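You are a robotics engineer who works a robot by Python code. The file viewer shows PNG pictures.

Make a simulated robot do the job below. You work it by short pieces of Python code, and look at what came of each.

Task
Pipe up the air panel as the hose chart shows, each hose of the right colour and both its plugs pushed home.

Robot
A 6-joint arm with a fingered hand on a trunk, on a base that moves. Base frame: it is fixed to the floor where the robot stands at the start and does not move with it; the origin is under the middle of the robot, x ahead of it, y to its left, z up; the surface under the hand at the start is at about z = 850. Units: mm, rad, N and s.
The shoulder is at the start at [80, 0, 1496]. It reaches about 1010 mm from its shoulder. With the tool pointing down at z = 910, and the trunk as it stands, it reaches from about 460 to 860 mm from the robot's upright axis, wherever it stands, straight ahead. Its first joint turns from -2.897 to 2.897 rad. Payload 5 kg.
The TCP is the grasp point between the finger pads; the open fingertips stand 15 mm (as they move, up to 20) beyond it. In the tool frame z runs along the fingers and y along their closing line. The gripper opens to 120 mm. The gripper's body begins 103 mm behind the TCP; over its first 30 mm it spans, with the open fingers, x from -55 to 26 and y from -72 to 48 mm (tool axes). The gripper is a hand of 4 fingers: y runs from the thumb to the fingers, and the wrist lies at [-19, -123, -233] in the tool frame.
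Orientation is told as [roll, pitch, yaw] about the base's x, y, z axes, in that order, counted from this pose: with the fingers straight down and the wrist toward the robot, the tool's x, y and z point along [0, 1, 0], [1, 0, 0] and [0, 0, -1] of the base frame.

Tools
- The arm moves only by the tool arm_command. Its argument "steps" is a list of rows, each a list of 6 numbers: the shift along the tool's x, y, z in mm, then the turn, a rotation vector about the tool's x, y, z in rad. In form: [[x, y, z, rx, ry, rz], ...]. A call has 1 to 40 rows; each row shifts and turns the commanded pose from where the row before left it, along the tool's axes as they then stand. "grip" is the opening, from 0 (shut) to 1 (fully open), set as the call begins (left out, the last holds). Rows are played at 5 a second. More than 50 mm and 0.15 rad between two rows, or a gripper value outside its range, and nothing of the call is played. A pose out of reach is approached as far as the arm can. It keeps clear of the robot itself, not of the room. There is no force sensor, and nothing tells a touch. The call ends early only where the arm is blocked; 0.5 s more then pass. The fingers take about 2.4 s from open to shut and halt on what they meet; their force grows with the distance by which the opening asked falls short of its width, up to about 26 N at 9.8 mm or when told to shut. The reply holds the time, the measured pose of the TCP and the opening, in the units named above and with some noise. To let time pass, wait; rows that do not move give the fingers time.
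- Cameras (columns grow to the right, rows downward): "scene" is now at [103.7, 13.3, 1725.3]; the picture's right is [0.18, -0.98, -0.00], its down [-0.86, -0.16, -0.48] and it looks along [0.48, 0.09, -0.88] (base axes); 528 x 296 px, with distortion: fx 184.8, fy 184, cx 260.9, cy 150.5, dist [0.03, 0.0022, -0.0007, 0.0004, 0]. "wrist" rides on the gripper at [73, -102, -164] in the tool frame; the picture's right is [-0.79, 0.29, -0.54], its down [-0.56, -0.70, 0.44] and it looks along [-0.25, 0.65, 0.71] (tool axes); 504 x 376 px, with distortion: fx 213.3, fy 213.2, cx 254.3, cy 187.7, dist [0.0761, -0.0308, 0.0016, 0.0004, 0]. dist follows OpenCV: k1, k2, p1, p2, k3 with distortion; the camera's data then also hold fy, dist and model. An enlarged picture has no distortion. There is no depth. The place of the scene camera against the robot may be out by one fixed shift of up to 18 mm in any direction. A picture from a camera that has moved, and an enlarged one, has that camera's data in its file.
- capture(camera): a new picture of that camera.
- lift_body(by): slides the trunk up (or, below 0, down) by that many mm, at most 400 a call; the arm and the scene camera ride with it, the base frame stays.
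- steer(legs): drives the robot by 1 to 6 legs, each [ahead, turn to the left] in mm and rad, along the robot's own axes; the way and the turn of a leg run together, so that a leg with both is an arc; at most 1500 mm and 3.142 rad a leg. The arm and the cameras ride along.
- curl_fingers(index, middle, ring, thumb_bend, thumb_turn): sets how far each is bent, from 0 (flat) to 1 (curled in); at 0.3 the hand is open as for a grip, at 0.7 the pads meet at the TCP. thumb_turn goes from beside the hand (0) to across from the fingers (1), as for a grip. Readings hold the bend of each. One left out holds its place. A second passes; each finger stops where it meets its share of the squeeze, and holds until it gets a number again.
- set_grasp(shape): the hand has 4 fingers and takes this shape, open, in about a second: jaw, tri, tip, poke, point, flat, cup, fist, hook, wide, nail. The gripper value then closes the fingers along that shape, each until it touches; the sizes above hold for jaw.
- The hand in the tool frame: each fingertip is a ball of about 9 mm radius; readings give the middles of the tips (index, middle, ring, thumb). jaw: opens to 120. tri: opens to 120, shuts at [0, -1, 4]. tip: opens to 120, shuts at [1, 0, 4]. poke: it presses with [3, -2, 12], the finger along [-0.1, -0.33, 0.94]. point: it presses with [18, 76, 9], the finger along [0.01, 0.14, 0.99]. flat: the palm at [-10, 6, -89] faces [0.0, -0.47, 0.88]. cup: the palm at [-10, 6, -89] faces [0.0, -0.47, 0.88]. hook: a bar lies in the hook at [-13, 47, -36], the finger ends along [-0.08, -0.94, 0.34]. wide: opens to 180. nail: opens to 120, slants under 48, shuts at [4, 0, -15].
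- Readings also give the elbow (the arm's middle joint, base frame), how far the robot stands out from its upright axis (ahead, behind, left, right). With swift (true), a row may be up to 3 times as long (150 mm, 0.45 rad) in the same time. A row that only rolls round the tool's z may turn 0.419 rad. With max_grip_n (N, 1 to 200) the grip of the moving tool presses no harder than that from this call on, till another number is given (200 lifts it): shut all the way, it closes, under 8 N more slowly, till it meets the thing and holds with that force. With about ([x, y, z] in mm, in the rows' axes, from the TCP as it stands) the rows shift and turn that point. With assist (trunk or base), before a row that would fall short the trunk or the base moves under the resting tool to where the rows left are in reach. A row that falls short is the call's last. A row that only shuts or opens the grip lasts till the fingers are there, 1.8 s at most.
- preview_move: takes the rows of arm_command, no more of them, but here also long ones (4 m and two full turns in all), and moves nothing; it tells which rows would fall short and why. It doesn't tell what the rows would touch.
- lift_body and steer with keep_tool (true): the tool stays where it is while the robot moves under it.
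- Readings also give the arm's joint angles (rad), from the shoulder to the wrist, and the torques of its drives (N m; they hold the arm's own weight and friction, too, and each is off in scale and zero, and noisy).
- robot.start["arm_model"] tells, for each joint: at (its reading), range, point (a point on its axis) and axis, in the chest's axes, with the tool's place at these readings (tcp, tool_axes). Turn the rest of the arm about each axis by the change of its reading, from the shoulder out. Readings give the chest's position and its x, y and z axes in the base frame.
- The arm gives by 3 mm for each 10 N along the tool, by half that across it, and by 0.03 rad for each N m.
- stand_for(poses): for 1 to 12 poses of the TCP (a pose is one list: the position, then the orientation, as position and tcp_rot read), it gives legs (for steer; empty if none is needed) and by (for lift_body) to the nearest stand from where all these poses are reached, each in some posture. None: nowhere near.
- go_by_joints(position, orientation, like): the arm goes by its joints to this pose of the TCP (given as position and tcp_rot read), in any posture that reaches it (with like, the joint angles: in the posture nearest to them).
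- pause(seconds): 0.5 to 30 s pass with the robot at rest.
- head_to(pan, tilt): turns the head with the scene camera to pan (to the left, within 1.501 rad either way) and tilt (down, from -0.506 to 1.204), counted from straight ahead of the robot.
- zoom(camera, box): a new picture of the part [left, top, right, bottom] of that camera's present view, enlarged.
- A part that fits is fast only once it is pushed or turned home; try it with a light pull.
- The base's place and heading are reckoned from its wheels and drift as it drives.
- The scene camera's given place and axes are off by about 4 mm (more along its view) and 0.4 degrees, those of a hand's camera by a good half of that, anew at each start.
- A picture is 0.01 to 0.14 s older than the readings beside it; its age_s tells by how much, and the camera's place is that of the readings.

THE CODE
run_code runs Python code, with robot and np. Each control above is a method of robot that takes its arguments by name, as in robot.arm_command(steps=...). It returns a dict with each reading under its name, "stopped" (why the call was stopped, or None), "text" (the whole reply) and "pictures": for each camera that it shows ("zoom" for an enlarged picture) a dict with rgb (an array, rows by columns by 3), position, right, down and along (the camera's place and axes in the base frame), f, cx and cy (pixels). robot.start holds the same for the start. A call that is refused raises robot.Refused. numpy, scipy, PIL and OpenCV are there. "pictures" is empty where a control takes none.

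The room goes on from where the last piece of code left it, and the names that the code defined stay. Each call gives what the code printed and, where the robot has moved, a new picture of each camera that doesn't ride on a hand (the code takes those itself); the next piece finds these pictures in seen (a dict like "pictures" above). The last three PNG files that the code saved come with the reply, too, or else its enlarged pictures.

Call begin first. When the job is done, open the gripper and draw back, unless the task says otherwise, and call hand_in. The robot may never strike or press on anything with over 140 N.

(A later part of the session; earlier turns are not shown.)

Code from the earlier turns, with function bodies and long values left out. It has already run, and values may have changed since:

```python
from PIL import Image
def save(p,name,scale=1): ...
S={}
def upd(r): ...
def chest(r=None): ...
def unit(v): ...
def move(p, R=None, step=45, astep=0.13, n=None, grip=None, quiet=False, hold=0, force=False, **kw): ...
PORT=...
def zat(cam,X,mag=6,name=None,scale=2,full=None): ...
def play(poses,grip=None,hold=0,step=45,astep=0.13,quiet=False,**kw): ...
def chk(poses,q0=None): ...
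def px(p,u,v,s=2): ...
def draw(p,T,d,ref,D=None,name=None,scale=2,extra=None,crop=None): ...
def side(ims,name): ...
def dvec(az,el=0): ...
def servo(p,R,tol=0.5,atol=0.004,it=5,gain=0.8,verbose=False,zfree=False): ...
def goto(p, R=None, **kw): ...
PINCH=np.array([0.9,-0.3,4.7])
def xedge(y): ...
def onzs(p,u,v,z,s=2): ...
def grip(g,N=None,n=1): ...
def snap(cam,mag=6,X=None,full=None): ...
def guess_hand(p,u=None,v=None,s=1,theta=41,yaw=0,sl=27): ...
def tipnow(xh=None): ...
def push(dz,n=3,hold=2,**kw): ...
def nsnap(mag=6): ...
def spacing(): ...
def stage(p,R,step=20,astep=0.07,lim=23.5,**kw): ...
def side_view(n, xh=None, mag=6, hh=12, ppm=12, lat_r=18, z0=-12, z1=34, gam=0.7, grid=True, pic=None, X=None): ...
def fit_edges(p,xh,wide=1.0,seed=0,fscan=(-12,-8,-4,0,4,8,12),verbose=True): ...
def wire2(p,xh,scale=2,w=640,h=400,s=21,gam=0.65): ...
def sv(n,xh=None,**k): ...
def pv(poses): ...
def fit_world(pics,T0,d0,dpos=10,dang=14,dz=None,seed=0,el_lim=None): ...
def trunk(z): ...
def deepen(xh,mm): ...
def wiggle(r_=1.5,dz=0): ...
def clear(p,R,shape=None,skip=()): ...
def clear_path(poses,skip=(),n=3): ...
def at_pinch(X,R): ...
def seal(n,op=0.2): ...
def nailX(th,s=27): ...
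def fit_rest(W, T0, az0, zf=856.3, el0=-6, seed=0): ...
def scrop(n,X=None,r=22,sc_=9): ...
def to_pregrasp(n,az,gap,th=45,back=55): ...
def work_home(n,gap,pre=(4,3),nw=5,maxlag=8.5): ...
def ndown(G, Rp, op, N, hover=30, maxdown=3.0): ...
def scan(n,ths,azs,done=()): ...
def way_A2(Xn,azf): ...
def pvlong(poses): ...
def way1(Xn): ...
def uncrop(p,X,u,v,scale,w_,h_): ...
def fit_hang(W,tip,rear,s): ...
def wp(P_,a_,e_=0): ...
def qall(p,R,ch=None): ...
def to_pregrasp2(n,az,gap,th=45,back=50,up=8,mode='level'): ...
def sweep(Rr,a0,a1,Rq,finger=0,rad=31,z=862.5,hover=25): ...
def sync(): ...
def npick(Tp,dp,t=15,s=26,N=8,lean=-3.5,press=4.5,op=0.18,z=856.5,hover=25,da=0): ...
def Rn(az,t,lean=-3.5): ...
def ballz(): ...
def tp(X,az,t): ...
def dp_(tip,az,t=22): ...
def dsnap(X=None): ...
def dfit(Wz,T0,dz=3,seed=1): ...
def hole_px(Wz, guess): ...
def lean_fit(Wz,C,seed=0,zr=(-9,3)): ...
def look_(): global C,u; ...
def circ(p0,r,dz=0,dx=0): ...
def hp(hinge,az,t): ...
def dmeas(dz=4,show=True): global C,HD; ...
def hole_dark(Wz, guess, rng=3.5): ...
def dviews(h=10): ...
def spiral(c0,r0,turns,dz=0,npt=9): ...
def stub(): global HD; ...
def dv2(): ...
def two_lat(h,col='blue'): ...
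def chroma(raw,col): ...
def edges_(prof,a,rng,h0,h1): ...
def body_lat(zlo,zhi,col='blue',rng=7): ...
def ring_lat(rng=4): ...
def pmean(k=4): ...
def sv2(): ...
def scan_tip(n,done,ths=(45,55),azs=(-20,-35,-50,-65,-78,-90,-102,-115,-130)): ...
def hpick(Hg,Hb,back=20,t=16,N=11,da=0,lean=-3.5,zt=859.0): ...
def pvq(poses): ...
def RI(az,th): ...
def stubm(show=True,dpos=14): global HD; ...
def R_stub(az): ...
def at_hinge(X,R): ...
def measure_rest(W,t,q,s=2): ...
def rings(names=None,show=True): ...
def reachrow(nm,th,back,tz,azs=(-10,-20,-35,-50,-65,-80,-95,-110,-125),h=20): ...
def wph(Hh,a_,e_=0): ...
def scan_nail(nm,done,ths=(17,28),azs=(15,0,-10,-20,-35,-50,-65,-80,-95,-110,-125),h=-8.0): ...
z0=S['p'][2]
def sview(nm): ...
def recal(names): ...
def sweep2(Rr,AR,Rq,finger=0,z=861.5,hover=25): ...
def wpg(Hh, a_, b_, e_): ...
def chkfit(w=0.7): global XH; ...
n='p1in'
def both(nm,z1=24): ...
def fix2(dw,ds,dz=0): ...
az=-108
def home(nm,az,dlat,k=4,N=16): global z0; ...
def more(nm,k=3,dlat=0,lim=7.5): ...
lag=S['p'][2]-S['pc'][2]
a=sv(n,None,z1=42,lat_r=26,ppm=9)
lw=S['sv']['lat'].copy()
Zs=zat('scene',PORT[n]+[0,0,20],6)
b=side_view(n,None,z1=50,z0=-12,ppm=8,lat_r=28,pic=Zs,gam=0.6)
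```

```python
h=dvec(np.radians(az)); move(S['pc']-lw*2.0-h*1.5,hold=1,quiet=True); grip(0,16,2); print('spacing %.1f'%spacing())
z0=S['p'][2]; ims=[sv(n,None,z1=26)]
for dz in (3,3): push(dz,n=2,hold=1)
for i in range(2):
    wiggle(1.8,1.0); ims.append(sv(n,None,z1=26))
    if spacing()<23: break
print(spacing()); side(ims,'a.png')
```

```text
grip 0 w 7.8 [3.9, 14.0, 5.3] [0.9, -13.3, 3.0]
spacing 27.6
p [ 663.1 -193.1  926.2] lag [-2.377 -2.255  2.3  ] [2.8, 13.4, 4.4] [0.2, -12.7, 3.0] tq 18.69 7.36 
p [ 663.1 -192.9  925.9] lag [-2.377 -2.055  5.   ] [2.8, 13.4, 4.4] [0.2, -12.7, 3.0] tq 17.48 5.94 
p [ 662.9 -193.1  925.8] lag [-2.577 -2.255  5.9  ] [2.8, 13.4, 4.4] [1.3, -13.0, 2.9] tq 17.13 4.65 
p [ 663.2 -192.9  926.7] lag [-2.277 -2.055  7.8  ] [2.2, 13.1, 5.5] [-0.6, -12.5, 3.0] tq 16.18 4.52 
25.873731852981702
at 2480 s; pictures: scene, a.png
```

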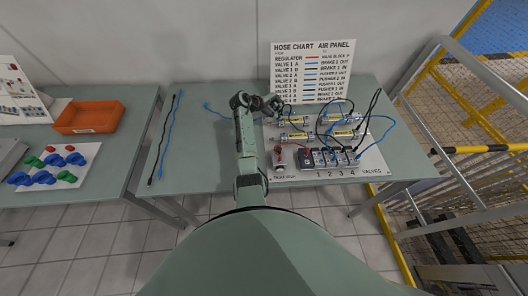

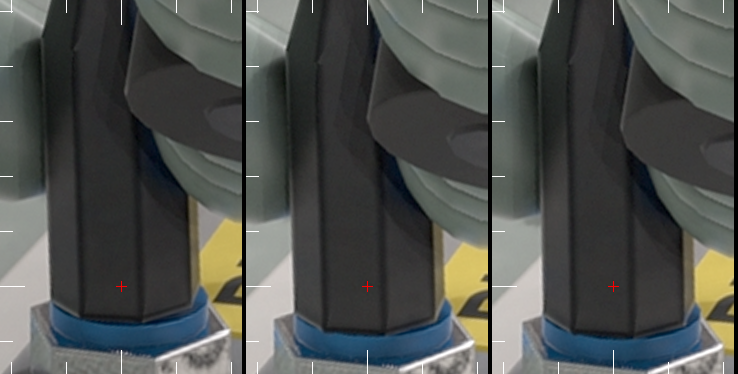

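```python
ims=seal(n); side(ims,'a.png'); h=dvec(np.radians(az)); move(S['pc']-h*45+[0,0,15],step=10,quiet=True); 
poses=[(np.array([600,40,1010.]),RI(-105,65))]; print(clear_path(poses))
if pv(poses): play(poses,step=30,astep=0.1)
trunk(1520); sync(); S['Rc']=S['R'].copy()
save(zat('scene',np.array([580,-300,920.]),3.6),'b.png',2)
```

```text
p [ 663.  -193.2  927.9] lag [-2.477 -2.355 -0.8  ] [2.2, 13.1, 5.5] [2.1, -13.0, 3.9] tq 25.46 10.35 
p [ 662.8 -193.   928.4] lag [-2.677 -2.155 -2.8  ] [2.2, 13.1, 5.5] [2.1, -13.0, 3.9] tq 27.66 11.9 
p [ 662.9 -193.   928.3] lag [-2.577 -2.155 -1.4  ] [2.2, 13.1, 5.5] [2.1, -13.0, 3.9] tq 27.22 11.54 
p [ 663.6 -192.3  926.4] lag [-1.877 -1.455  3.7  ] [2.1, 13.9, 4.8] [0.0, -12.9, 3.2] tq 20.75 7.25 
p [ 663.7 -192.2  926.7] lag [-1.777 -1.355  0.8  ] [2.1, 13.9, 4.8] [0.0, -12.9, 3.2] tq 23.12 8.83 
grip 0.2 w 22.6 [1.5, 22.7, 4.5] [0.4, -22.0, 4.3]
(40.8, 'port p1in', 0)
at [ 596.8   39.3 1007.9] err [-3.2 -0.7 -2.1] [-0.01  -0.001  0.008] w 22.6 q [-0.297, 0.529, 0.0, 1.812, -0.686, -1.834, 0.044]
trunk [-68.3, -0.0, 1519.4] tool off [-3.   0.2 -1.9] None
at 2493 s; pictures: scene, a.png, b.png
```

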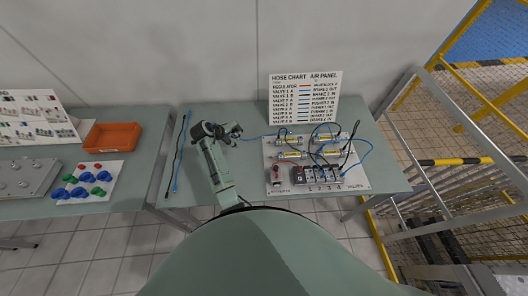

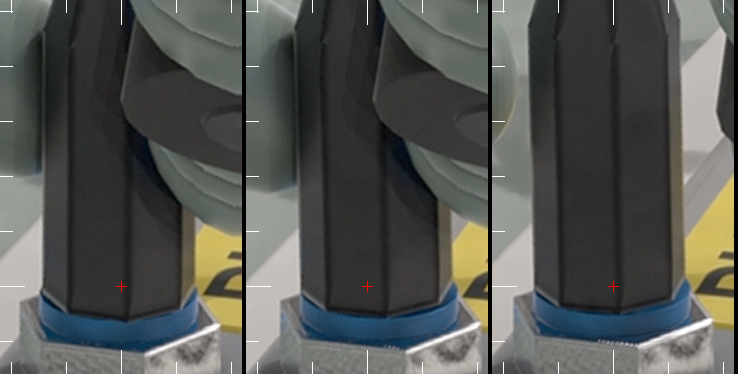

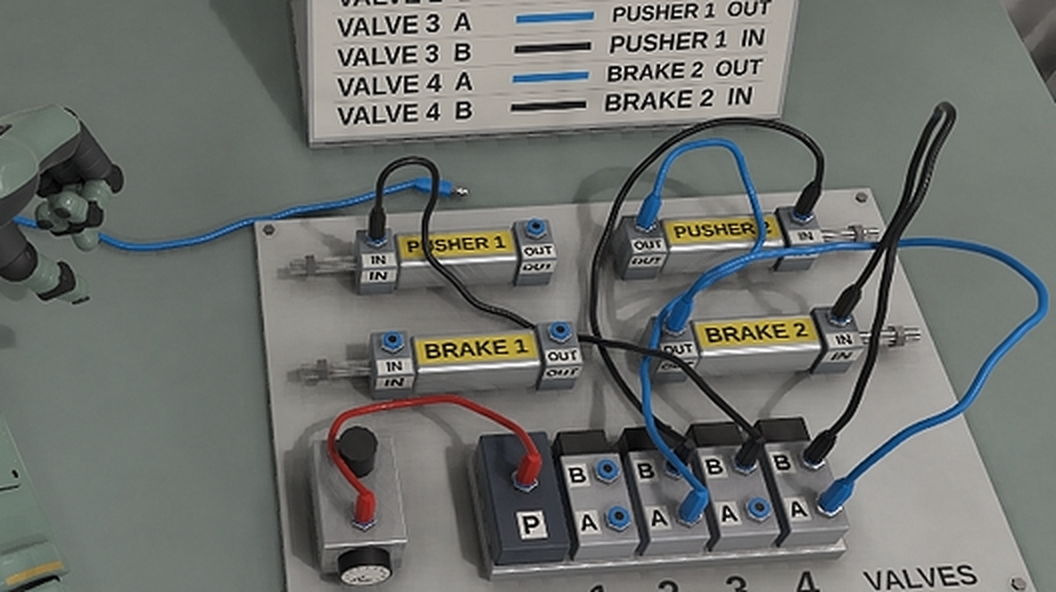

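```python
trunk(1420); sync(); S['Rc']=S['R'].copy()
poses=[(np.array([770,140,950.]),Rn(55,16))]; print(clear_path(poses),chk(poses+[(np.array([810,170,845.]),Rn(55,16))]))
if pv(poses):
    play(poses,step=35,astep=0.12,hold=1); upd(robot.set_grasp(shape='nail')); grip(0.13,11,0)
    W=snap('wrist',2.5,np.array([820,170,856.])); save(W,'a.png',2)
```

```text
trunk [-67.6, 0.7, 1422.1] tool off [ 0.7 -1.2  1.4] None
(87.2, 'table', 3) (-9, array([-0.272,  0.947,  0.   ,  0.263, -0.632, -0.644,  1.38 ]))
at [773.1 140.7 947. ] err [ 3.1  0.7 -3. ] [-0.002  0.005 -0.001] w 22.6 q [-0.244, 0.67, 0.0, 1.114, -0.401, -1.147, 1.009]
grip 0.13 w 17.3 [5.5, 17.0, -15.6] [2.6, -19.2, -16.8]
at 2501 s; pictures: scene, a.png
```

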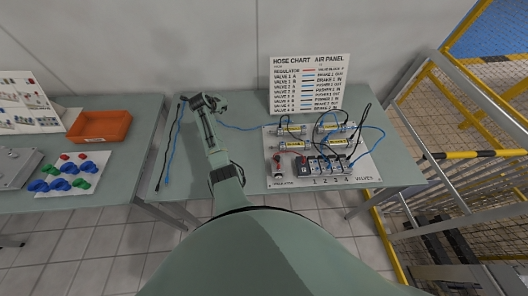

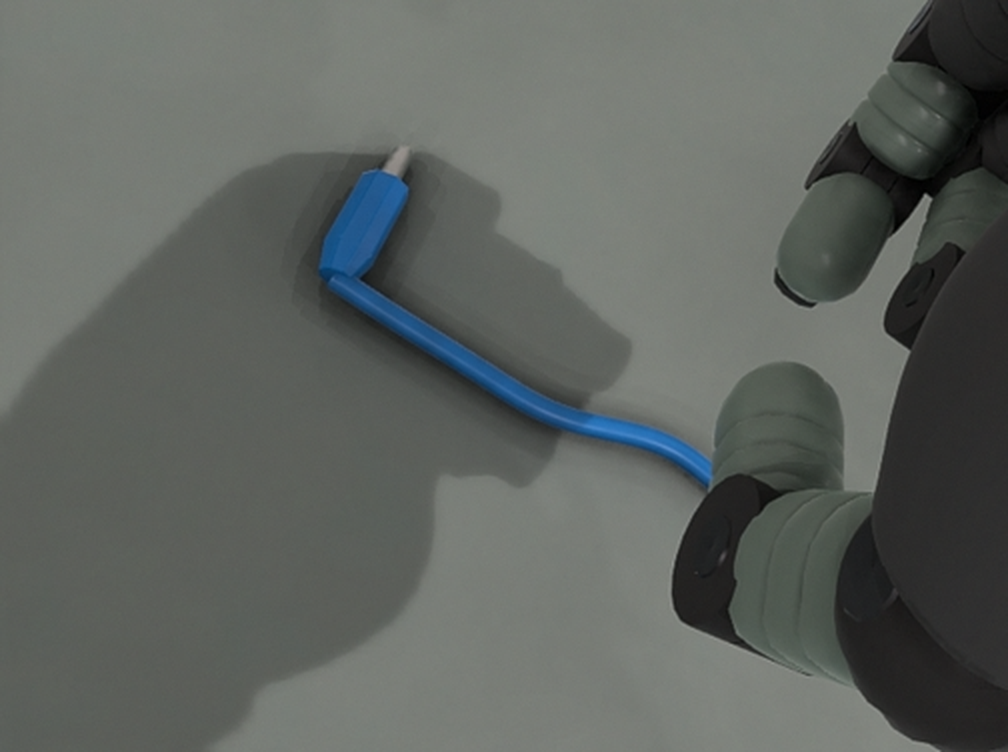

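```python
Hg=onzs(W,332,280,854); Hb=onzs(W,520,395,854); print(Hg,Hb,np.linalg.norm(Hg-Hb))
trunk(1300); sync(); S['Rc']=S['R'].copy()
azh,ims=hpick(Hg,Hb,back=42,t=12,N=11); side(ims,'a.png')
```

```text
[856.478 205.685 854.   ] [816.438 164.107 854.   ] 57.72313978009136
trunk [-69.0, -0.2, 1297.2] tool off [ 3.3 -0.4 -1.3] None
pinch [827.3 175.4 854. ] az 46
grip 0.13 w 16.2 [5.5, 17.0, -15.6] [3.3, -18.4, -17.0]
servo left [ 1.3    0.243 -0.704] [ 0.006  0.009 -0.003] its 2
down [2.2   0.057 3.004] lag 2.7 (free -1.1) tips z [863.12  861.159]
grip 0 w 0.0 [5.2, 7.6, -14.1] [3.1, -11.1, -16.0]
spacing 18.9
lifted, spacing 18.9
at 2517 s; pictures: scene, a.png
```

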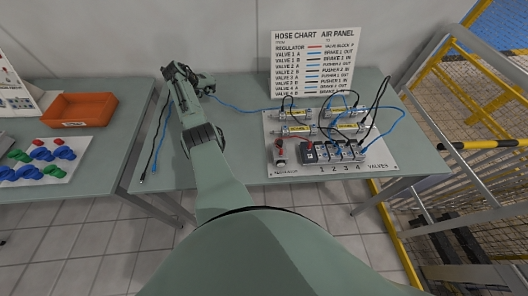

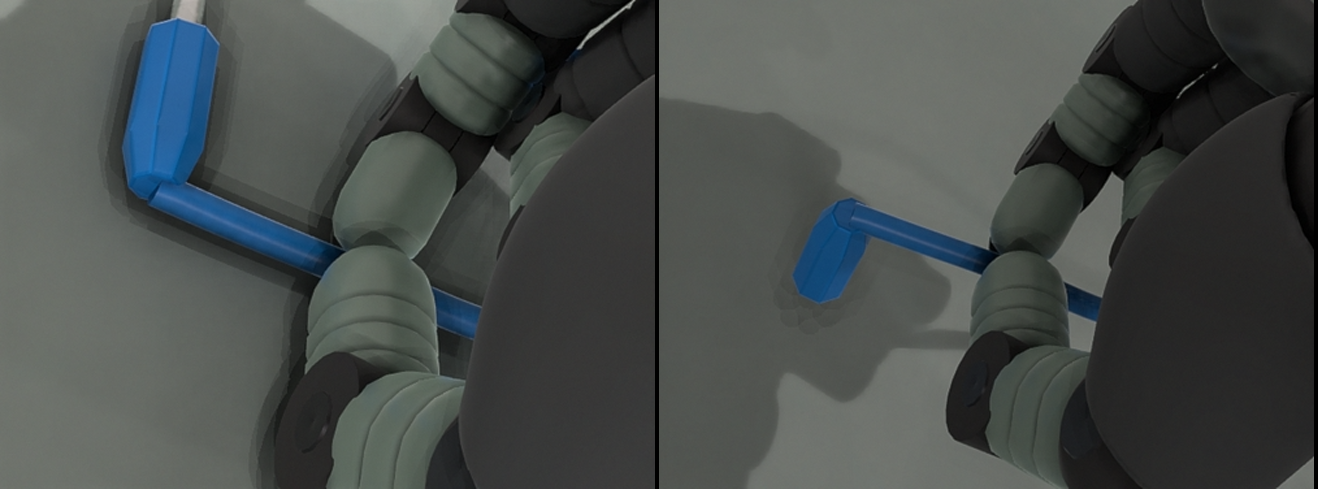

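```python
Wq=[((815,240,950),65,8),((775,340,975),85,5),((735,420,985),98,5)]
poses=[at_pinch(X,Rn(a,t)) for X,a,t in Wq]; print(clear_path(poses),chk(poses))
if pvlong(poses):
    for q_ in poses:
        play([q_],step=18,astep=0.08,hold=0,quiet=True); print('%.1f'%spacing())
save(zat('scene',np.array([720,0,850.]),3),'b.png',2)
```

```text
(65.8, 'table', 4) (np.float64(0.707992990840998), array([-0.538,  1.005,  0.   ,  0.912, -0.207, -1.235,  0.434]))
3 ok
18.9
18.9
18.9
at 2522 s; pictures: scene, b.png
```

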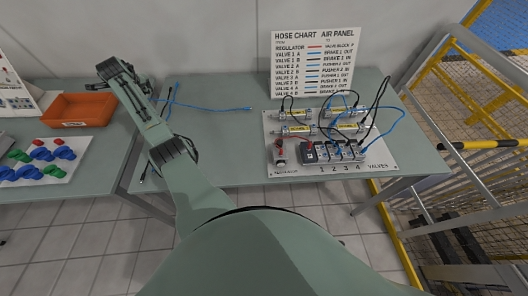

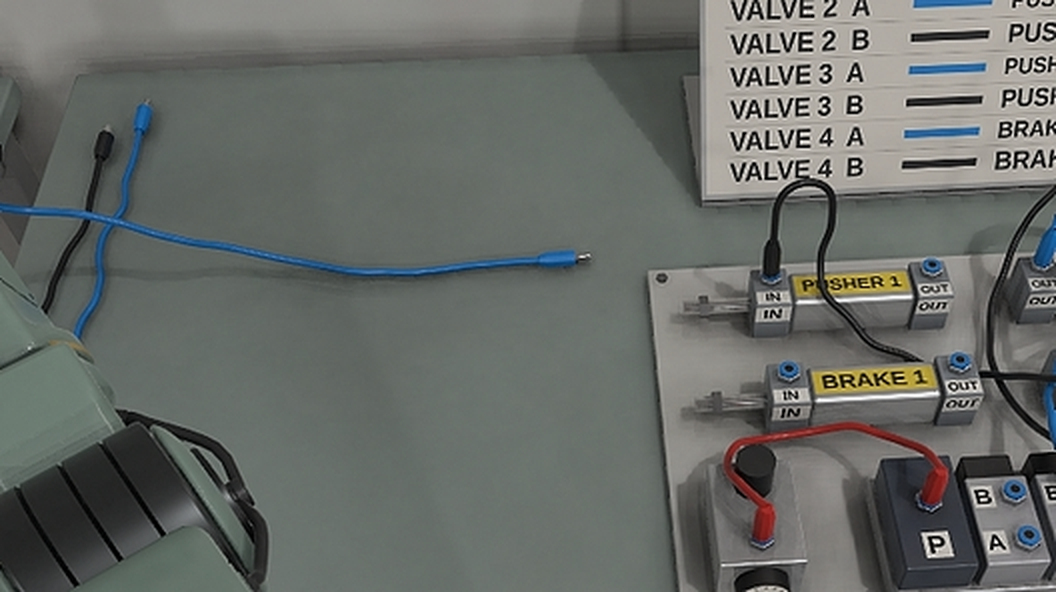

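```python
Wq=[((640,400,975),112,5),((540,350,960),130,5)]
poses=[at_pinch(X,Rn(a,t)) for X,a,t in Wq]; print(clear_path(poses),chk(poses))
if pvlong(poses): play(poses,step=22,astep=0.08,quiet=True)
trunk(1480); sync(); S['Rc']=S['R'].copy()
Wq=[((470,300,950),145,8),((410,260,935),158,8)]
poses=[at_pinch(X,Rn(a,t)) for X,a,t in Wq]; print(clear_path(poses),chk(poses))
if pvlong(poses): play(poses,step=22,astep=0.08,quiet=True)
r=upd(robot.steer(legs=[[-170,0]],keep_tool=True)); print(r['robot x, y, heading'],r['stopped'],spacing()); sync(); S['Rc']=S['R'].copy()
recal(['p1out','b1in','b1out','B1','A1','A3'])
save(zat('scene',np.array([500,200,850.]),3),'b.png',2)
```

```text
(97.0, 'table', 4) (np.float64(0.37142953676072854), array([-0.469,  0.516,  0.   ,  1.806,  0.212, -1.636, -0.104]))
2 ok
trunk [-69.1, -0.1, 1478.7] tool off [-1.764  0.958 -0.68 ] None
(72.3, 'table', 4) (np.float64(0.5199934027286763), array([-0.279,  0.098,  0.   ,  1.771,  0.616, -1.487, -0.783]))
2 ok
[-241.7, -1.2, 0.004] None 18.650737250843463
{'p1out': [1.3, 3.1], 'b1in': [0.7, 3.0], 'b1out': [1.2, 2.8], 'B1': [1.2, 2.2], 'A1': [1.1, 2.2], 'A3': [1.7, 1.9]}
drift [1.071 2.82 ]
at 2535 s; pictures: scene, a.png, b.png
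```

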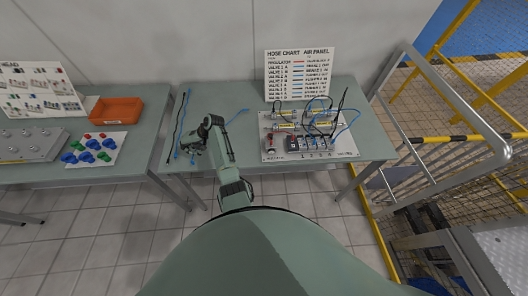

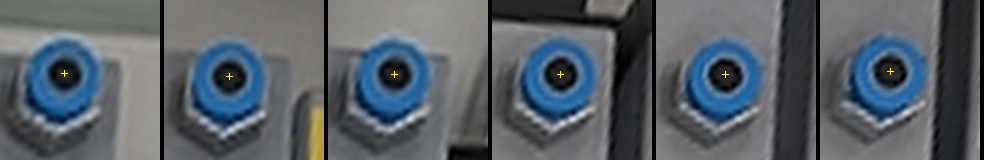

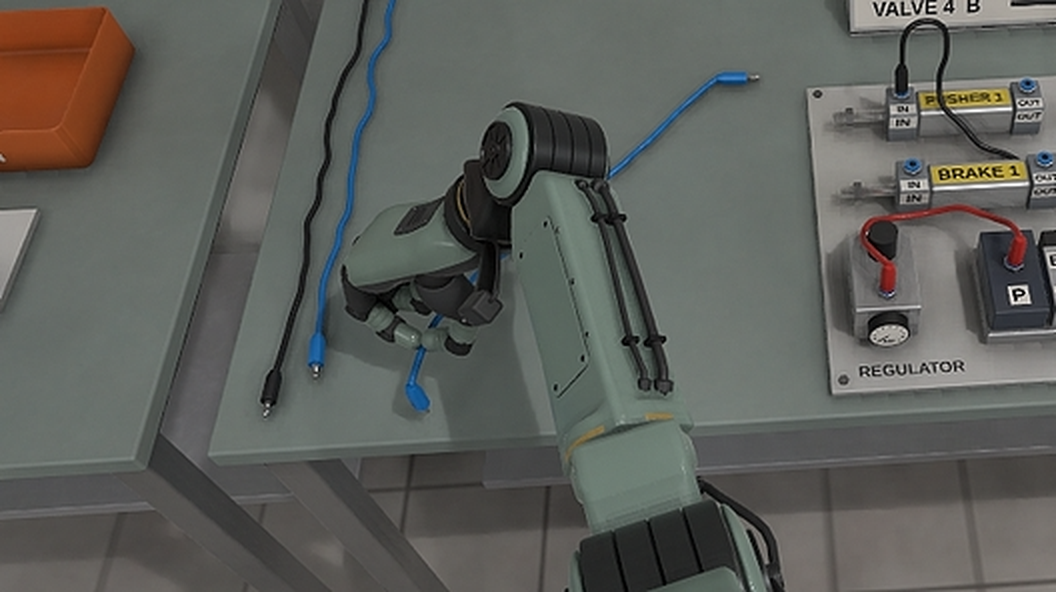

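```python
for k in ('A1','B1','A3'): PORT[k]=PORT[k]+[0,-0.5,0]
Zt=zat('scene',np.array([352,235,850.]),6); xe=xedge(235)+5+2.5; print(xe)
poses=[at_pinch((xe+11,238,925),Rn(165,8)),at_pinch((xe+11,238,874),Rn(165,6))]; print(clear_path(poses),chk(poses)[0])
if pv(poses):
    play(poses,step=10,astep=0.06,hold=2,quiet=True)
    for i in range(6):
        if ballz().min()<862.8: break
        move(S['pc']+[0,0,-min(4,ballz().min()-862)],hold=1,quiet=True)
    print(ballz()); grip(0.16,9,1); move(S['pc']+[0,0,20],step=6,quiet=True); move(S['pc']+[10,0,50],step=15,hold=3,quiet=True)
    save(zat('scene',np.array([350,235,850.]),6),'b.png',2); W=snap('wrist',3,np.array([330,240,835.])); save(W,'a.png',1.6)
```

```text
358.1463667894374
(11.4, 'table', 4) 0.5267729758264896
[861.7 862.3]
grip 0.16 w 18.8 [3.4, 19.0, -14.8] [2.3, -19.9, -17.1]
at 2544 s; pictures: scene, b.png, a.png
```

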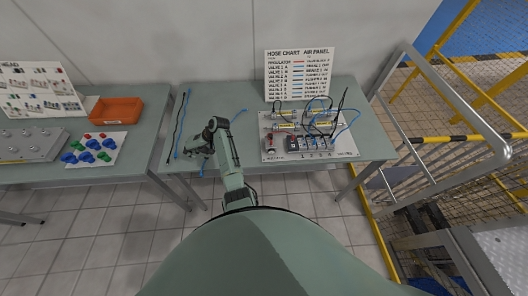

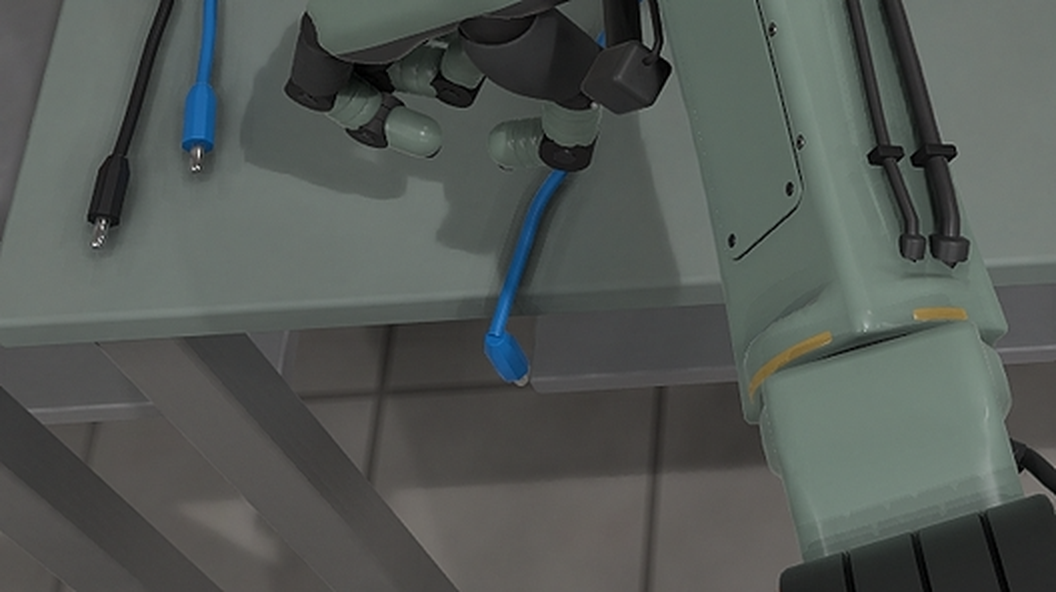

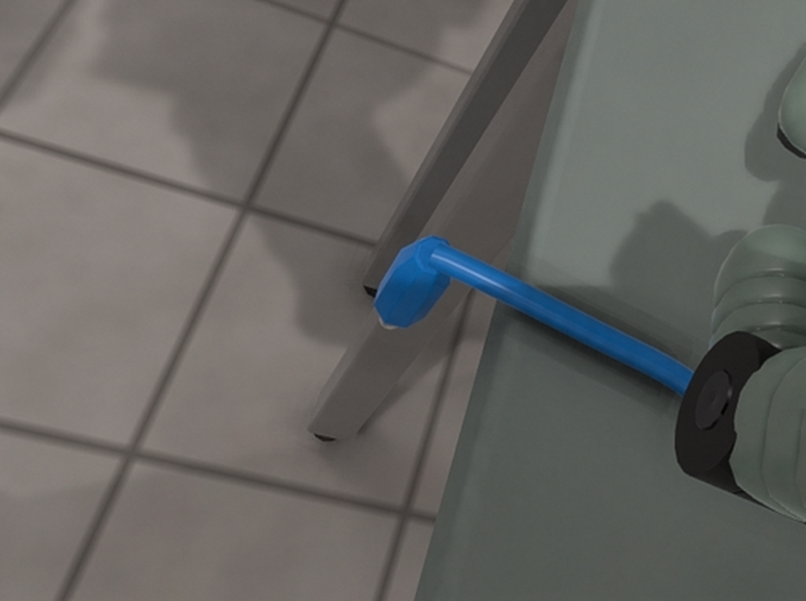

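```python
Hh=onzs(W,432,246,853,1.6); print(Hh,onzs(W,515,290,850,1.6))
az=-12; Rg=RI(az,45); G=Hh+[0,0,-18]; h=dvec(np.radians(az))
poses=[(S['pc']+[-30,0,15],S['Rc']),(G-Rg@PINCH-h*30+[0,0,70],Rg),(G-Rg@PINCH-h*38+[0,0,8],Rg)]
print(clear_path(poses),chk(poses+[(G-Rg@PINCH,Rg)]),clear(G-Rg@PINCH,Rg,shape='tip'))
if pvlong(poses+[(G-Rg@PINCH,Rg)]):
    play(poses[:2],step=25,astep=0.11,quiet=True); upd(robot.set_grasp(shape='tip')); grip(0.22,15,1); play(poses[2:],step=15,hold=2,quiet=True)
    Wz=snap('wrist',4,G); Zs=snap('scene',6,G); Tp,dp,ims=fit_world([Wz],Hh-[0,0,46],dvec(0,np.radians(-89.0)),dpos=8,dz=5,dang=179,el_lim=4,seed=1); side(ims+[draw(Wz,None,None,None,scale=1.2)],'a.png')
```

```text
[331.847 247.678 853.   ] [352.97  243.282 850.   ]
(65.6, 'table', 1) (np.float64(0.4706920747468273), array([-0.457, -0.05 ,  0.   ,  1.579,  0.222, -0.575, -1.299])) [(17.4, 'table', 0), (286.3, 'panel', 5), (319.4, 'reg', 18)]
6 ok
grip 0.22 w 26.6 [1.2, 21.5, 5.4] [0.2, -22.7, 3.3]
T [336.488 248.983 802.745] az -15.6 el -88.1 score 17.1 shift []
at 2552 s; pictures: scene, a.png
```

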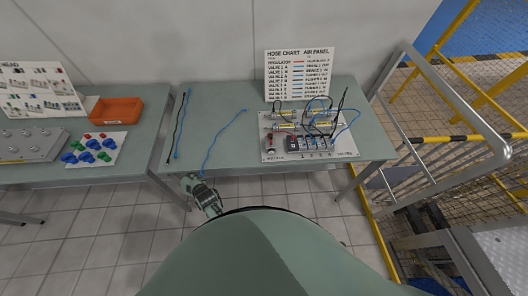

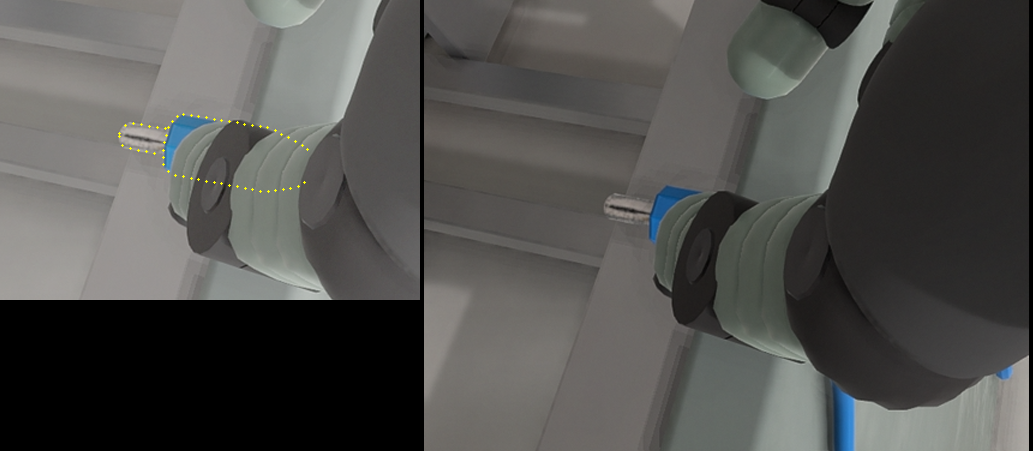

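```python
G=np.array([333,249,849-18.]); Pg=G-Rg@PINCH
goto(Pg-h*14,Rg,step=8,hold=2,quiet=True); servo(Pg-h*8,Rg,tol=1.0,atol=.015,it=2)
Wz=snap('wrist',5,G); W['caps']=Wz['caps']; Tp,dp,ims=fit_world([Wz],np.array([333,249,803.]),dvec(0,np.radians(-89.0)),dpos=6,dz=5,dang=179,el_lim=3,seed=1)
o1,d1=px(W,432,246,1.6); o2=Wz['position']; d2=unit(Tp-dp*46-o2); t=np.linalg.lstsq(np.c_[d1,-d2],o2-o1,rcond=None)[0]; print(o1+d1*t[0],o2+d2*t[1],Tp-dp*46)
side(ims+[draw(Wz,None,None,None,scale=1.2,extra=[S['p']+S['R']@PINCH])],'a.png')
```

```text
servo left [-0.291  0.815  0.86 ] [ 0.004 -0.003 -0.002] its 1
T [333.582 248.601 801.037] az -111.0 el -89.8 score 91.1 shift []
[332.596 249.963 847.811] [332.899 248.538 847.227] [333.649 248.775 847.037]
at 2555 s; pictures: scene, a.png
```

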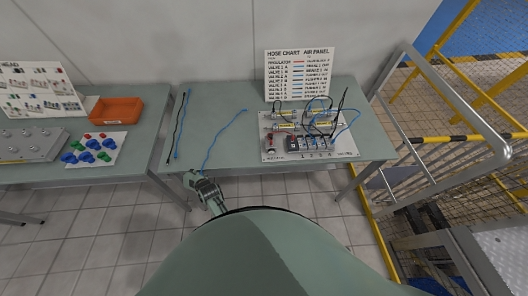

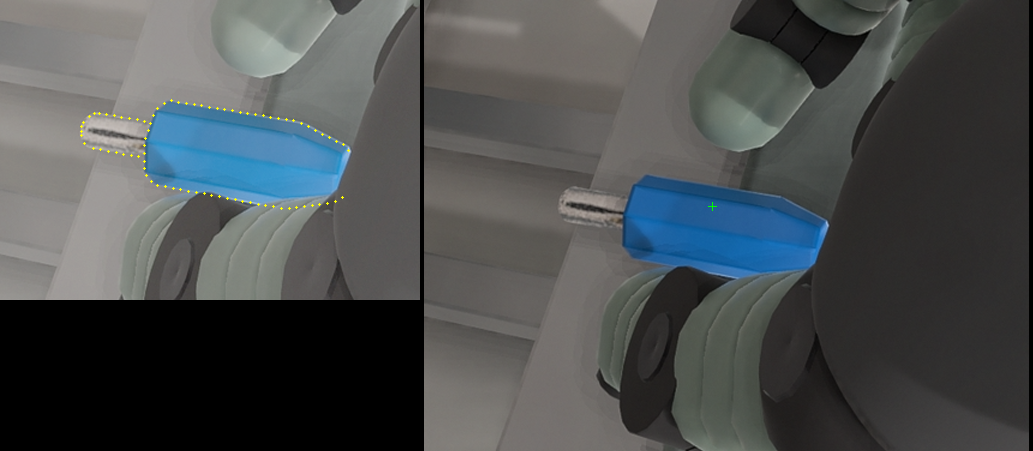

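```python
G=np.array([333.1,248.8,801+29.5]); Pg=G-Rg@PINCH
goto(Pg,Rg,step=4,hold=1,quiet=True); servo(Pg,Rg,tol=0.9,atol=.015,it=3); grip(0,15,2); print('spacing %.1f'%spacing())
move(S['pc']+[0,0,30],step=8,hold=1,quiet=True); move(S['pc']+[15,0,50],step=10,hold=1,quiet=True); print('spacing %.1f'%spacing())
H=nsnap(); XH=fit_edges(H,guess_hand(H,theta=45,sl=29.5),wide=0.8); side([wire2(H,XH,1.8,560,400,gam=0.7)],'a.png')
```

```text
servo left [-0.066  0.252 -0.14 ] [-0.006 -0.002  0.007] its 1
grip 0 w 11.4 [2.7, 12.1, 3.1] [-0.3, -13.7, 3.5]
spacing 26.0
spacing 26.0
tip [18.3 -2.  27.1] th,yaw,roll [46.6 -3.1 42. ] facing -21.6 s 29.1 off [-2.8  0.4  2.7] k 0.7 | alt 61.7@-21.6 59.7@-16.7 59.6@-16.8 59.6@-15.4 58.6@-16.6 58.3@-17.5
at 2562 s; pictures: scene, a.png
```

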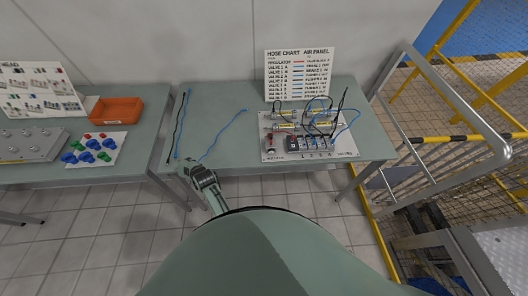

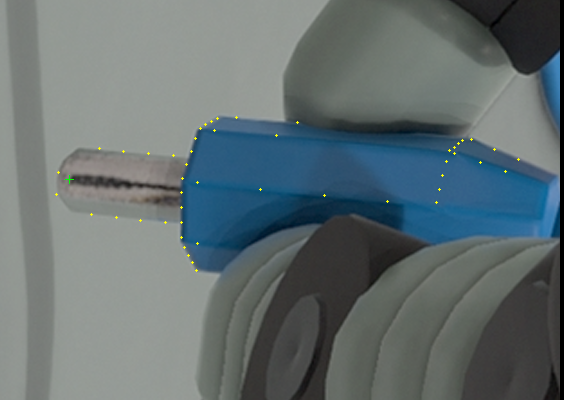

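```python
move(S['pc']+[-15,0,-50],step=10,hold=1,quiet=True); move(S['pc']+[0,0,-29],step=8,hold=2,quiet=True); T,d=tipnow(); print(T,d)
grip(0.2,15,2); Wz=snap('wrist',5,G); Tp,dp,ims=fit_world([Wz],T,dvec(0,np.radians(-89.0)),dpos=5,dz=5,dang=179,el_lim=3,seed=1); print(S['p']+S['R']@PINCH-(Tp-dp*29.5))
move(S['pc']+h*2.7+[0,0,(Tp[2]+29.5)-(S['p']+S['R']@PINCH)[2]],step=3,hold=2,quiet=True); grip(0,15,2); print('spacing %.1f'%spacing())
move(S['pc']+[0,0,30],step=8,hold=1,quiet=True); move(S['pc']+[15,0,50],step=10,hold=1,quiet=True); print('spacing %.1f'%spacing())
H=nsnap(); XH=fit_edges(H,guess_hand(H,theta=45,sl=29.5),wide=0.8); side([wire2(H,XH,1.8,560,400,gam=0.7)],'a.png')
```

```text
[336.392 246.392 804.366] [ 0.014 -0.053 -0.998]
grip 0.2 w 24.5 [0.6, 21.6, 5.5] [0.4, -21.9, 4.1]
T [331.98  249.735 803.672] az -12.5 el -90.0 score 114.0 shift []
[ 1.197 -0.987 -0.64 ]
grip 0 w 8.5 [2.1, 11.5, 4.6] [0.4, -12.8, 2.8]
spacing 24.4
spacing 26.0
tip [25.2 -3.7 20. ] th,yaw,roll [46.5 -4.2 -0.2] facing -21.7 s 28.9 off [ 4.6 -0.1 -4.4] k -2.4 | alt 65.6@-21.6 65.6@-21.4 63.0@-20.6 57.7@-16.4 57.5@-17.3 55.1@-22.8
at 2575 s; pictures: scene, a.png
```

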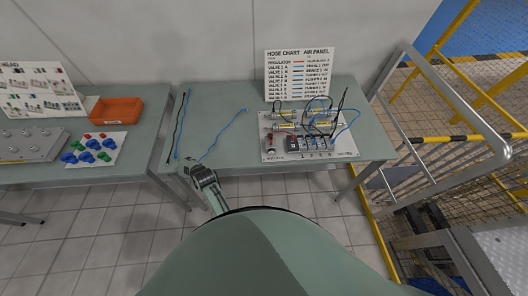

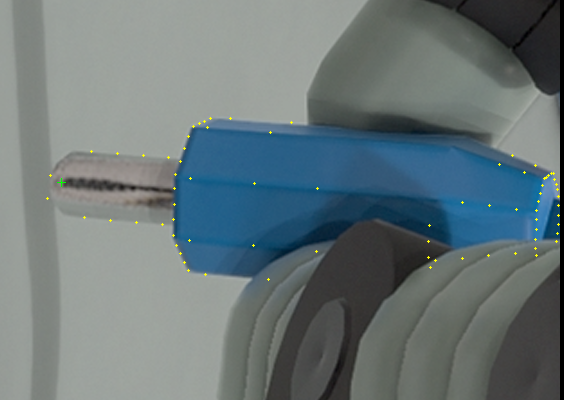

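```python
XH=deepen(XH,3.0); print(XH)
poses=[wph((385,200,1050),-15,-15),wph((405,90,1200),-12,-20),wph((410,0,1285),-8,-20),wph((400,-35,1300),-8,-20)]
print(clear_path(poses),chk(poses))
if pvlong(poses):
    for q_ in poses:
        play([q_],step=16,astep=0.07,hold=0,quiet=True); print('%.1f'%spacing())
        if spacing()<22.5: break
W=snap('wrist',2,np.array([650,0,856.])); Image.fromarray(draw(W,None,None,None,scale=2,extra=[np.array([615,-5,856.])])).save('b.png')
```

```text
[24.487 -2.296 22.603  0.811 -0.073 -0.003]
(64.6, 'table', 0) (np.float64(-0.12433619193512913), array([ 0.336,  0.76 ,  0.   ,  1.933,  0.961, -2.131, -1.094]))
7 would fall short: row 6, 7 (row 6: joint 5 at its end (1 is at the shoulder); short by 53.0 mm and 0.035 rad; no clear posture reaches the last pose from here; it does with the base -100.0 mm ahead and 0.0 to the left; it does with the tool turned by [0.227, -0.052, 0.105] rad about the base axes; w
at 2575 s; pictures: scene, b.png
```

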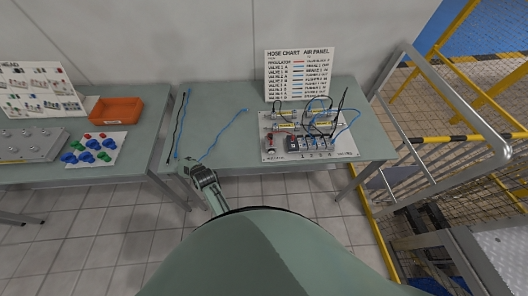

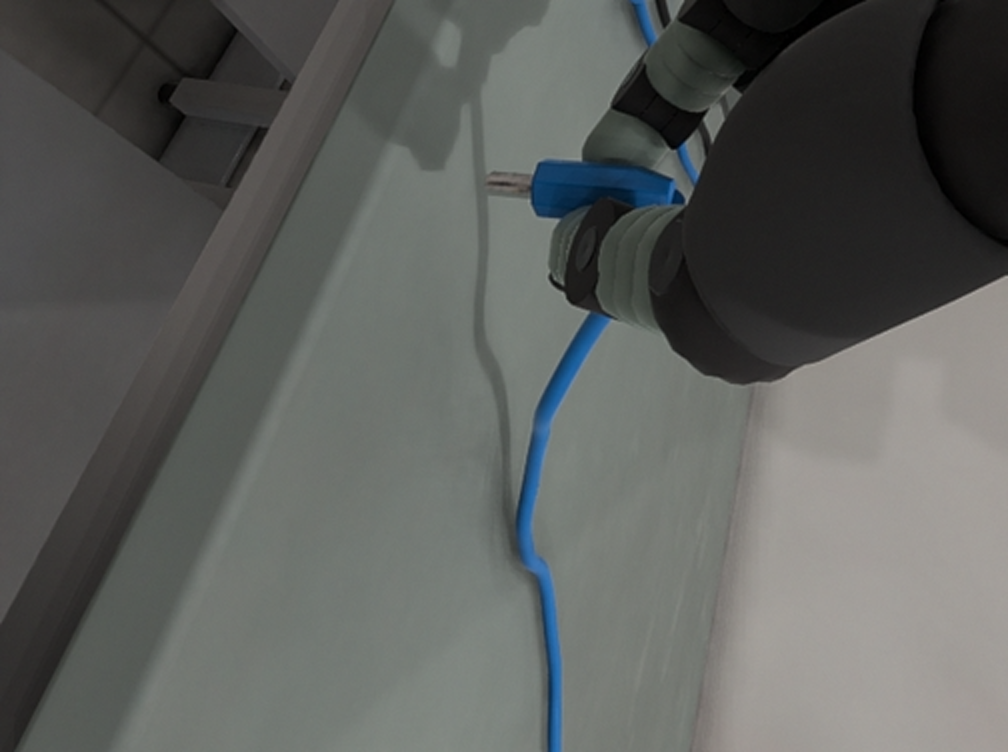

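```python
move(S['pc']+[15,-15,50],step=15,quiet=True); trunk(1550); sync(); S['Rc']=S['R'].copy()
poses=[wph((385,200,1050),-18,-5),wph((405,90,1200),-22,-5),wph((410,0,1285),-25,-3),wph((400,-35,1300),-25,-3)]
print(clear_path(poses),chk(poses))
if pvlong(poses):
    for q_ in poses:
        play([q_],step=16,astep=0.07,hold=0,quiet=True); print('%.1f'%spacing())
        if spacing()<22.5: break
W=snap('wrist',2,np.array([650,0,856.])); Image.fromarray(draw(W,None,None,None,scale=2,extra=[np.array([615,-5,856.])])).save('b.png')
```

```text
trunk [-242.4, 0.4, 1548.8] tool off [0.372 0.85  0.057] None
(115.5, 'table', 0) (np.float64(0.25094434116221254), array([ 0.266,  0.404,  0.   ,  2.228,  0.583, -1.756, -1.231]))
6 ok
26.0
25.5
27.0
27.0
at 2586 s; pictures: scene, b.png
```

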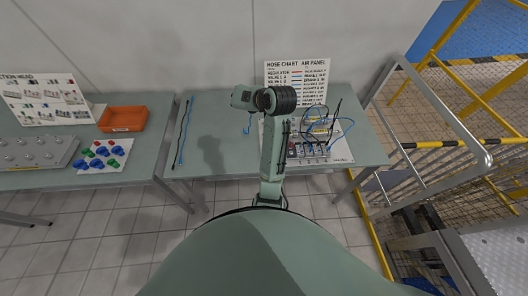

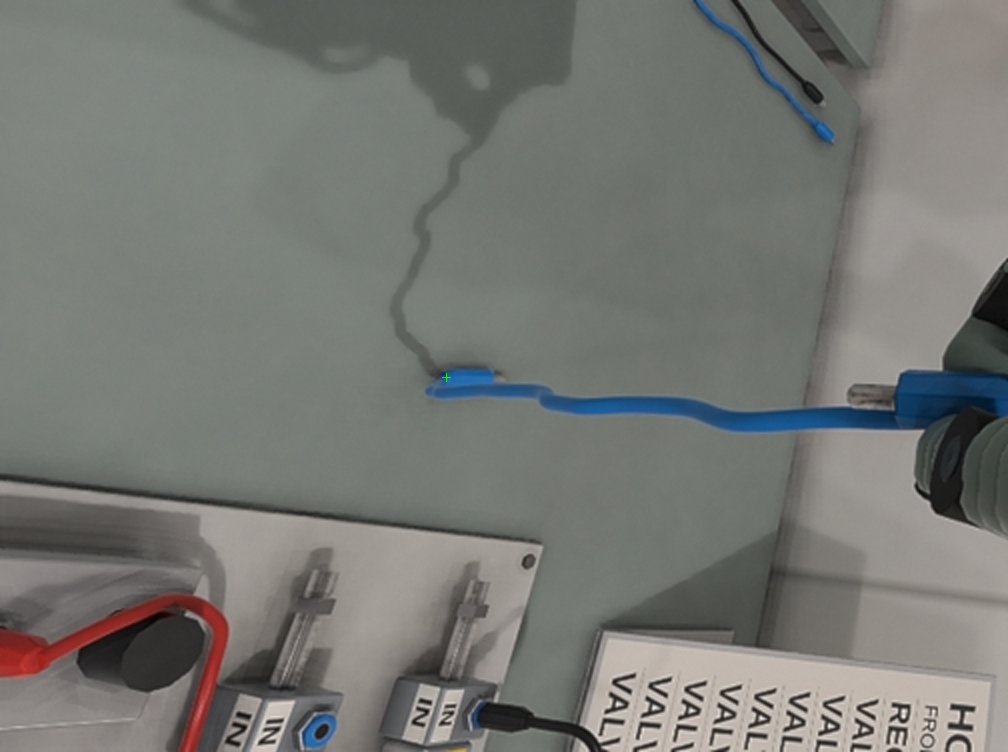

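```python
n='A3'; H=nsnap(); X2=fit_edges(H,XH,wide=0.6,fscan=(-4,4)); XH=deepen(X2,np.clip(-(H['k']-1)*100*1.2,-1,3.5))
for az_ in (-6,-3,0,3,6,9): print(az_,clear(*wp(PORT[n]+[0,0,-14],az_,0),skip=(n,)))
poses=[wph((480,-140,1300),-15,0),wph((505,-240,1260),-8,0),wph((485,-325,1195),0,0),wph((440,-385,1110),3,0),wph((400,-408,1040),3,0),wp(PORT[n]+[0,0,50],3,0)]
print(clear_path(poses),chk(poses),chk(poses+[wp(PORT[n]+[0,0,-20],3,0)])); pvlong(poses)
```

```text
tip [20.4 -3.  27.8] th,yaw,roll [46.9 -6.3 -1.2] facing -21.1 s 31.2 off [-1.2  0.   1.1] k 1.8 | alt 73.7@-21.2 70.5@-19.4 70.5@-19.2 70.5@-19.4 70.4@-19.0 67.4@-18.3
-6 [(5.4, 'port A2', 1), (9.0, 'port A4', 4), (12.5, 'valves', 3)]
-3 [(6.9, 'port A2', 1), (7.3, 'port A4', 4), (12.5, 'valves', 3)]
0 [(5.6, 'port A4', 4), (8.5, 'port A2', 1), (12.5, 'valves', 3)]
3 [(4.0, 'port A4', 4), (10.1, 'port A2', 1), (12.5, 'valves', 3)]
6 [(2.4, 'port A4', 4), (11.8, 'port A2', 1), (12.5, 'valves', 3)]
9 [(1.0, 'port A4', 4), (12.5, 'valves', 3), (13.5, 'port A2', 1)]
(46.2, 'port A4', 3) (-9, array([ 0.865,  1.265,  0.   , -0.161,  0.978, -1.504, -2.995])) (-9, array([ 0.865,  1.265,  0.   , -0.161,  0.978, -1.504, -2.995]))
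7 would fall short: row 5, 6, 7 (row 5: the arm is stretched; short by 18.0 mm and 0.017 rad; the last pose is in reach with the trunk moved by -100.0 mm; with assist the robot looks for a place from which the rows are in reach)
fingertips at the last pose, as now bent (base frame): [[388.0, -399.0, 9
at 2586 s; pictures: scene, 4881_zoom.png
```

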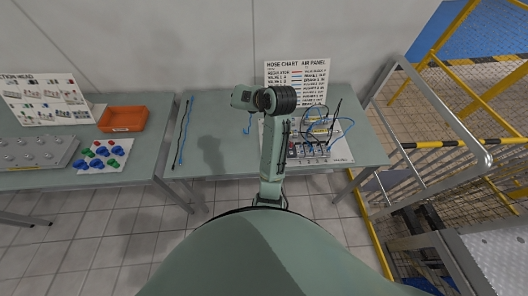

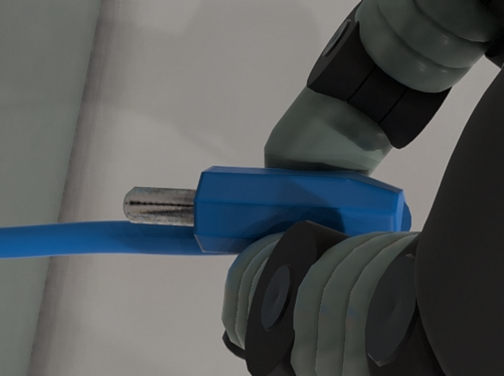

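```python
poses=[wph((480,-140,1300),-22,0),wph((505,-240,1260),-18,0),wph((485,-325,1195),-12,0),wph((455,-365,1140),-8,0)]
print(chk(poses))
if pvlong(poses):
    play(poses,step=16,astep=0.07,quiet=True); print(spacing())
    trunk(1400); sync(); S['Rc']=S['R'].copy()
    poses=[wph((425,-395,1080),-4,0),wph((398,-410,1035),-3,0),wp(PORT[n]+[0,0,50],-3,0)]
    print(clear_path(poses),chk(poses+[wp(PORT[n]+[0,0,-20],-3,0)]))
    if pvlong(poses+[wp(PORT[n]+[0,0,-20],-3,0)]):
        play(poses,step=10,astep=0.06,hold=1,quiet=True); print(spacing())
Wa=snap('wrist',2.2,PORT[n]+[0,0,35]); save(Wa,'b.png',2); Za=zat('scene',np.array([520,-250,930.]),4); save(Za,'c.png',2)
```

```text
(np.float64(0.29285131325035985), array([ 0.829,  0.808,  0.   ,  0.88 ,  1.034, -1.626, -2.381]))
5 ok
26.976471229573374
trunk [-243.4, 1.4, 1400.5] tool off [-3.225 -0.257  2.752] None
(46.2, 'port A4', 3) (np.float64(0.18640208394885782), array([ 0.949,  0.919,  0.   ,  0.508,  1.005, -1.667, -2.712]))
4 ok
26.976471229573374
at 2599 s; pictures: scene, b.png, c.png
```

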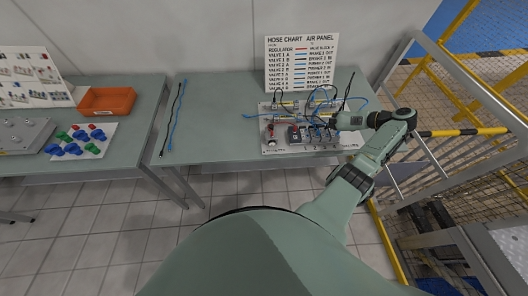

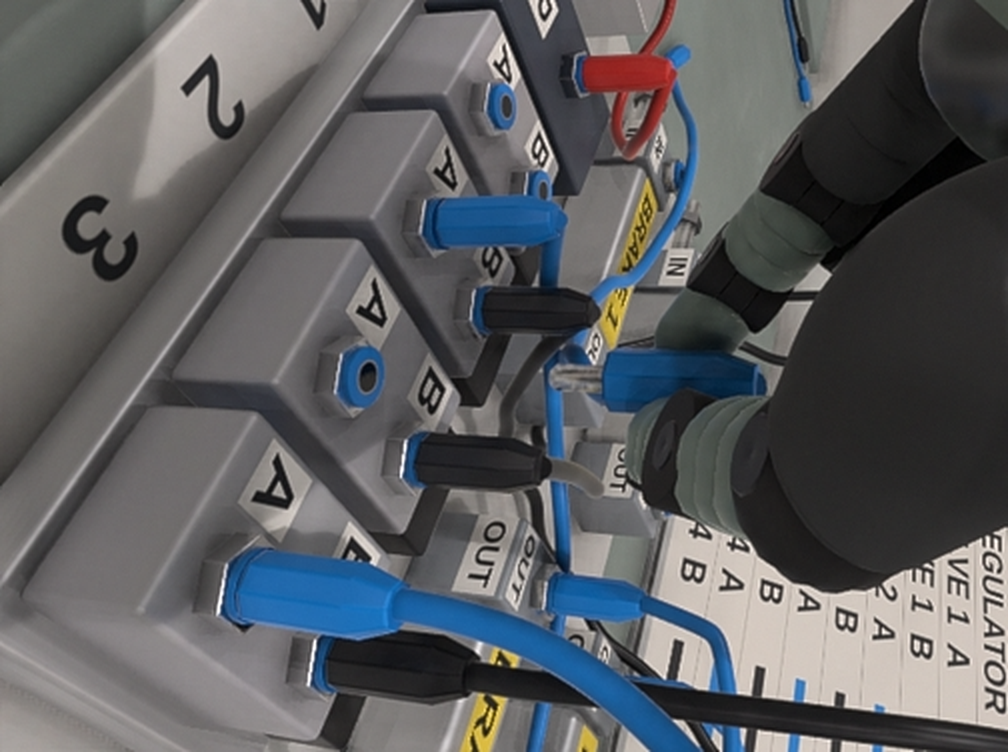

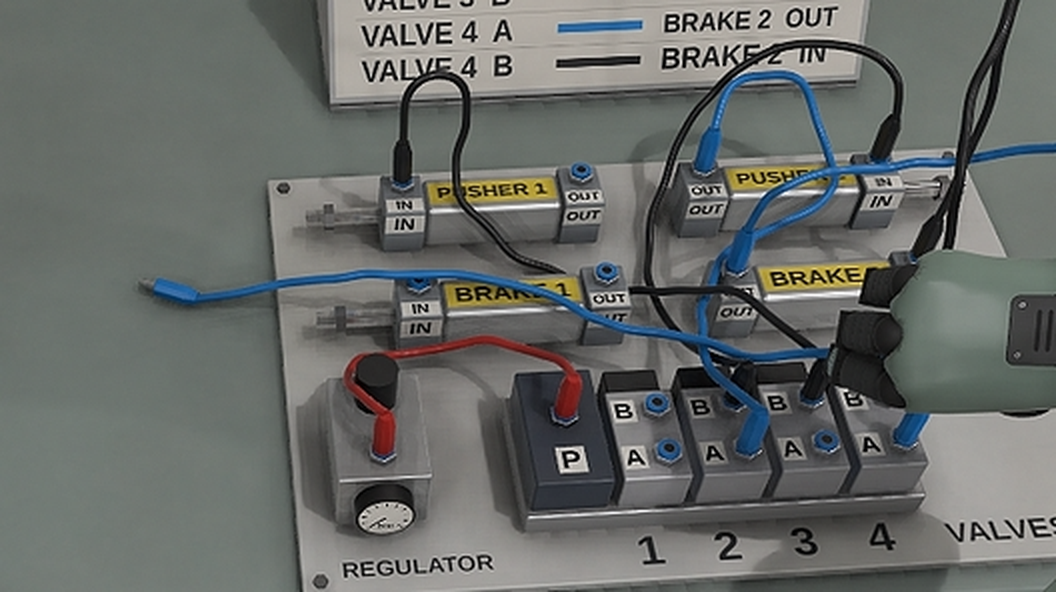

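```python
az=-3; p_,R_=wp(PORT[n]+[0,0,25],az,0); stage(p_+(S['pc']-S['p'])*0.8,R_,step=7,astep=0.04,hold=1,lim=22)
H=nsnap(); X2=fit_edges(H,XH,wide=0.6,fscan=(-4,4)); H=nsnap(); X3=fit_edges(H,XH,wide=0.6,fscan=(-4,4),seed=1); print(XH,X2,X3)
side([side_view(n,X3,z1=55,z0=-10,ppm=9,lat_r=20),wire2(H,X3,1.8,560,400,gam=0.7)],'a.png'); print(tipnow(X3)[0]-PORT[n],tipnow(X3)[1])
```

```text
at [ 386.9 -412.   974.1] spacing 25.3 [2.5, 12.0, 5.0] [-0.8, -13.0, 3.1]
tip [21.3 -4.  22.9] th,yaw,roll [46.7 -6.9 -2.1] facing -20.3 s 28.0 off [ 1.4 -0.1 -1.4] k -0.2 | alt 64.5@-20.2 64.5@-20.4 64.5@-20.2 64.5@-20.1 52.6@-24.5 45.8@-19.5
tip [21.4 -4.  22.8] th,yaw,roll [46.5 -7.1 -2.2] facing -20.0 s 27.9 off [ 1.4 -0.1 -1.4] k -0.3 | alt 63.1@-20.1 62.9@-19.6 62.9@-19.4 62.9@-19.4 62.9@-19.3 44.5@-19.1
[20.691 -3.418 26.896  0.819 -0.11  -0.02 ] [21.335 -3.957 22.879  0.814 -0.121 -0.037] [21.371 -4.022 22.784  0.811 -0.123 -0.038]
[-3.326 -0.32  28.225] [-0.007 -0.014 -1.   ]
at 2600 s; pictures: scene, a.png
```

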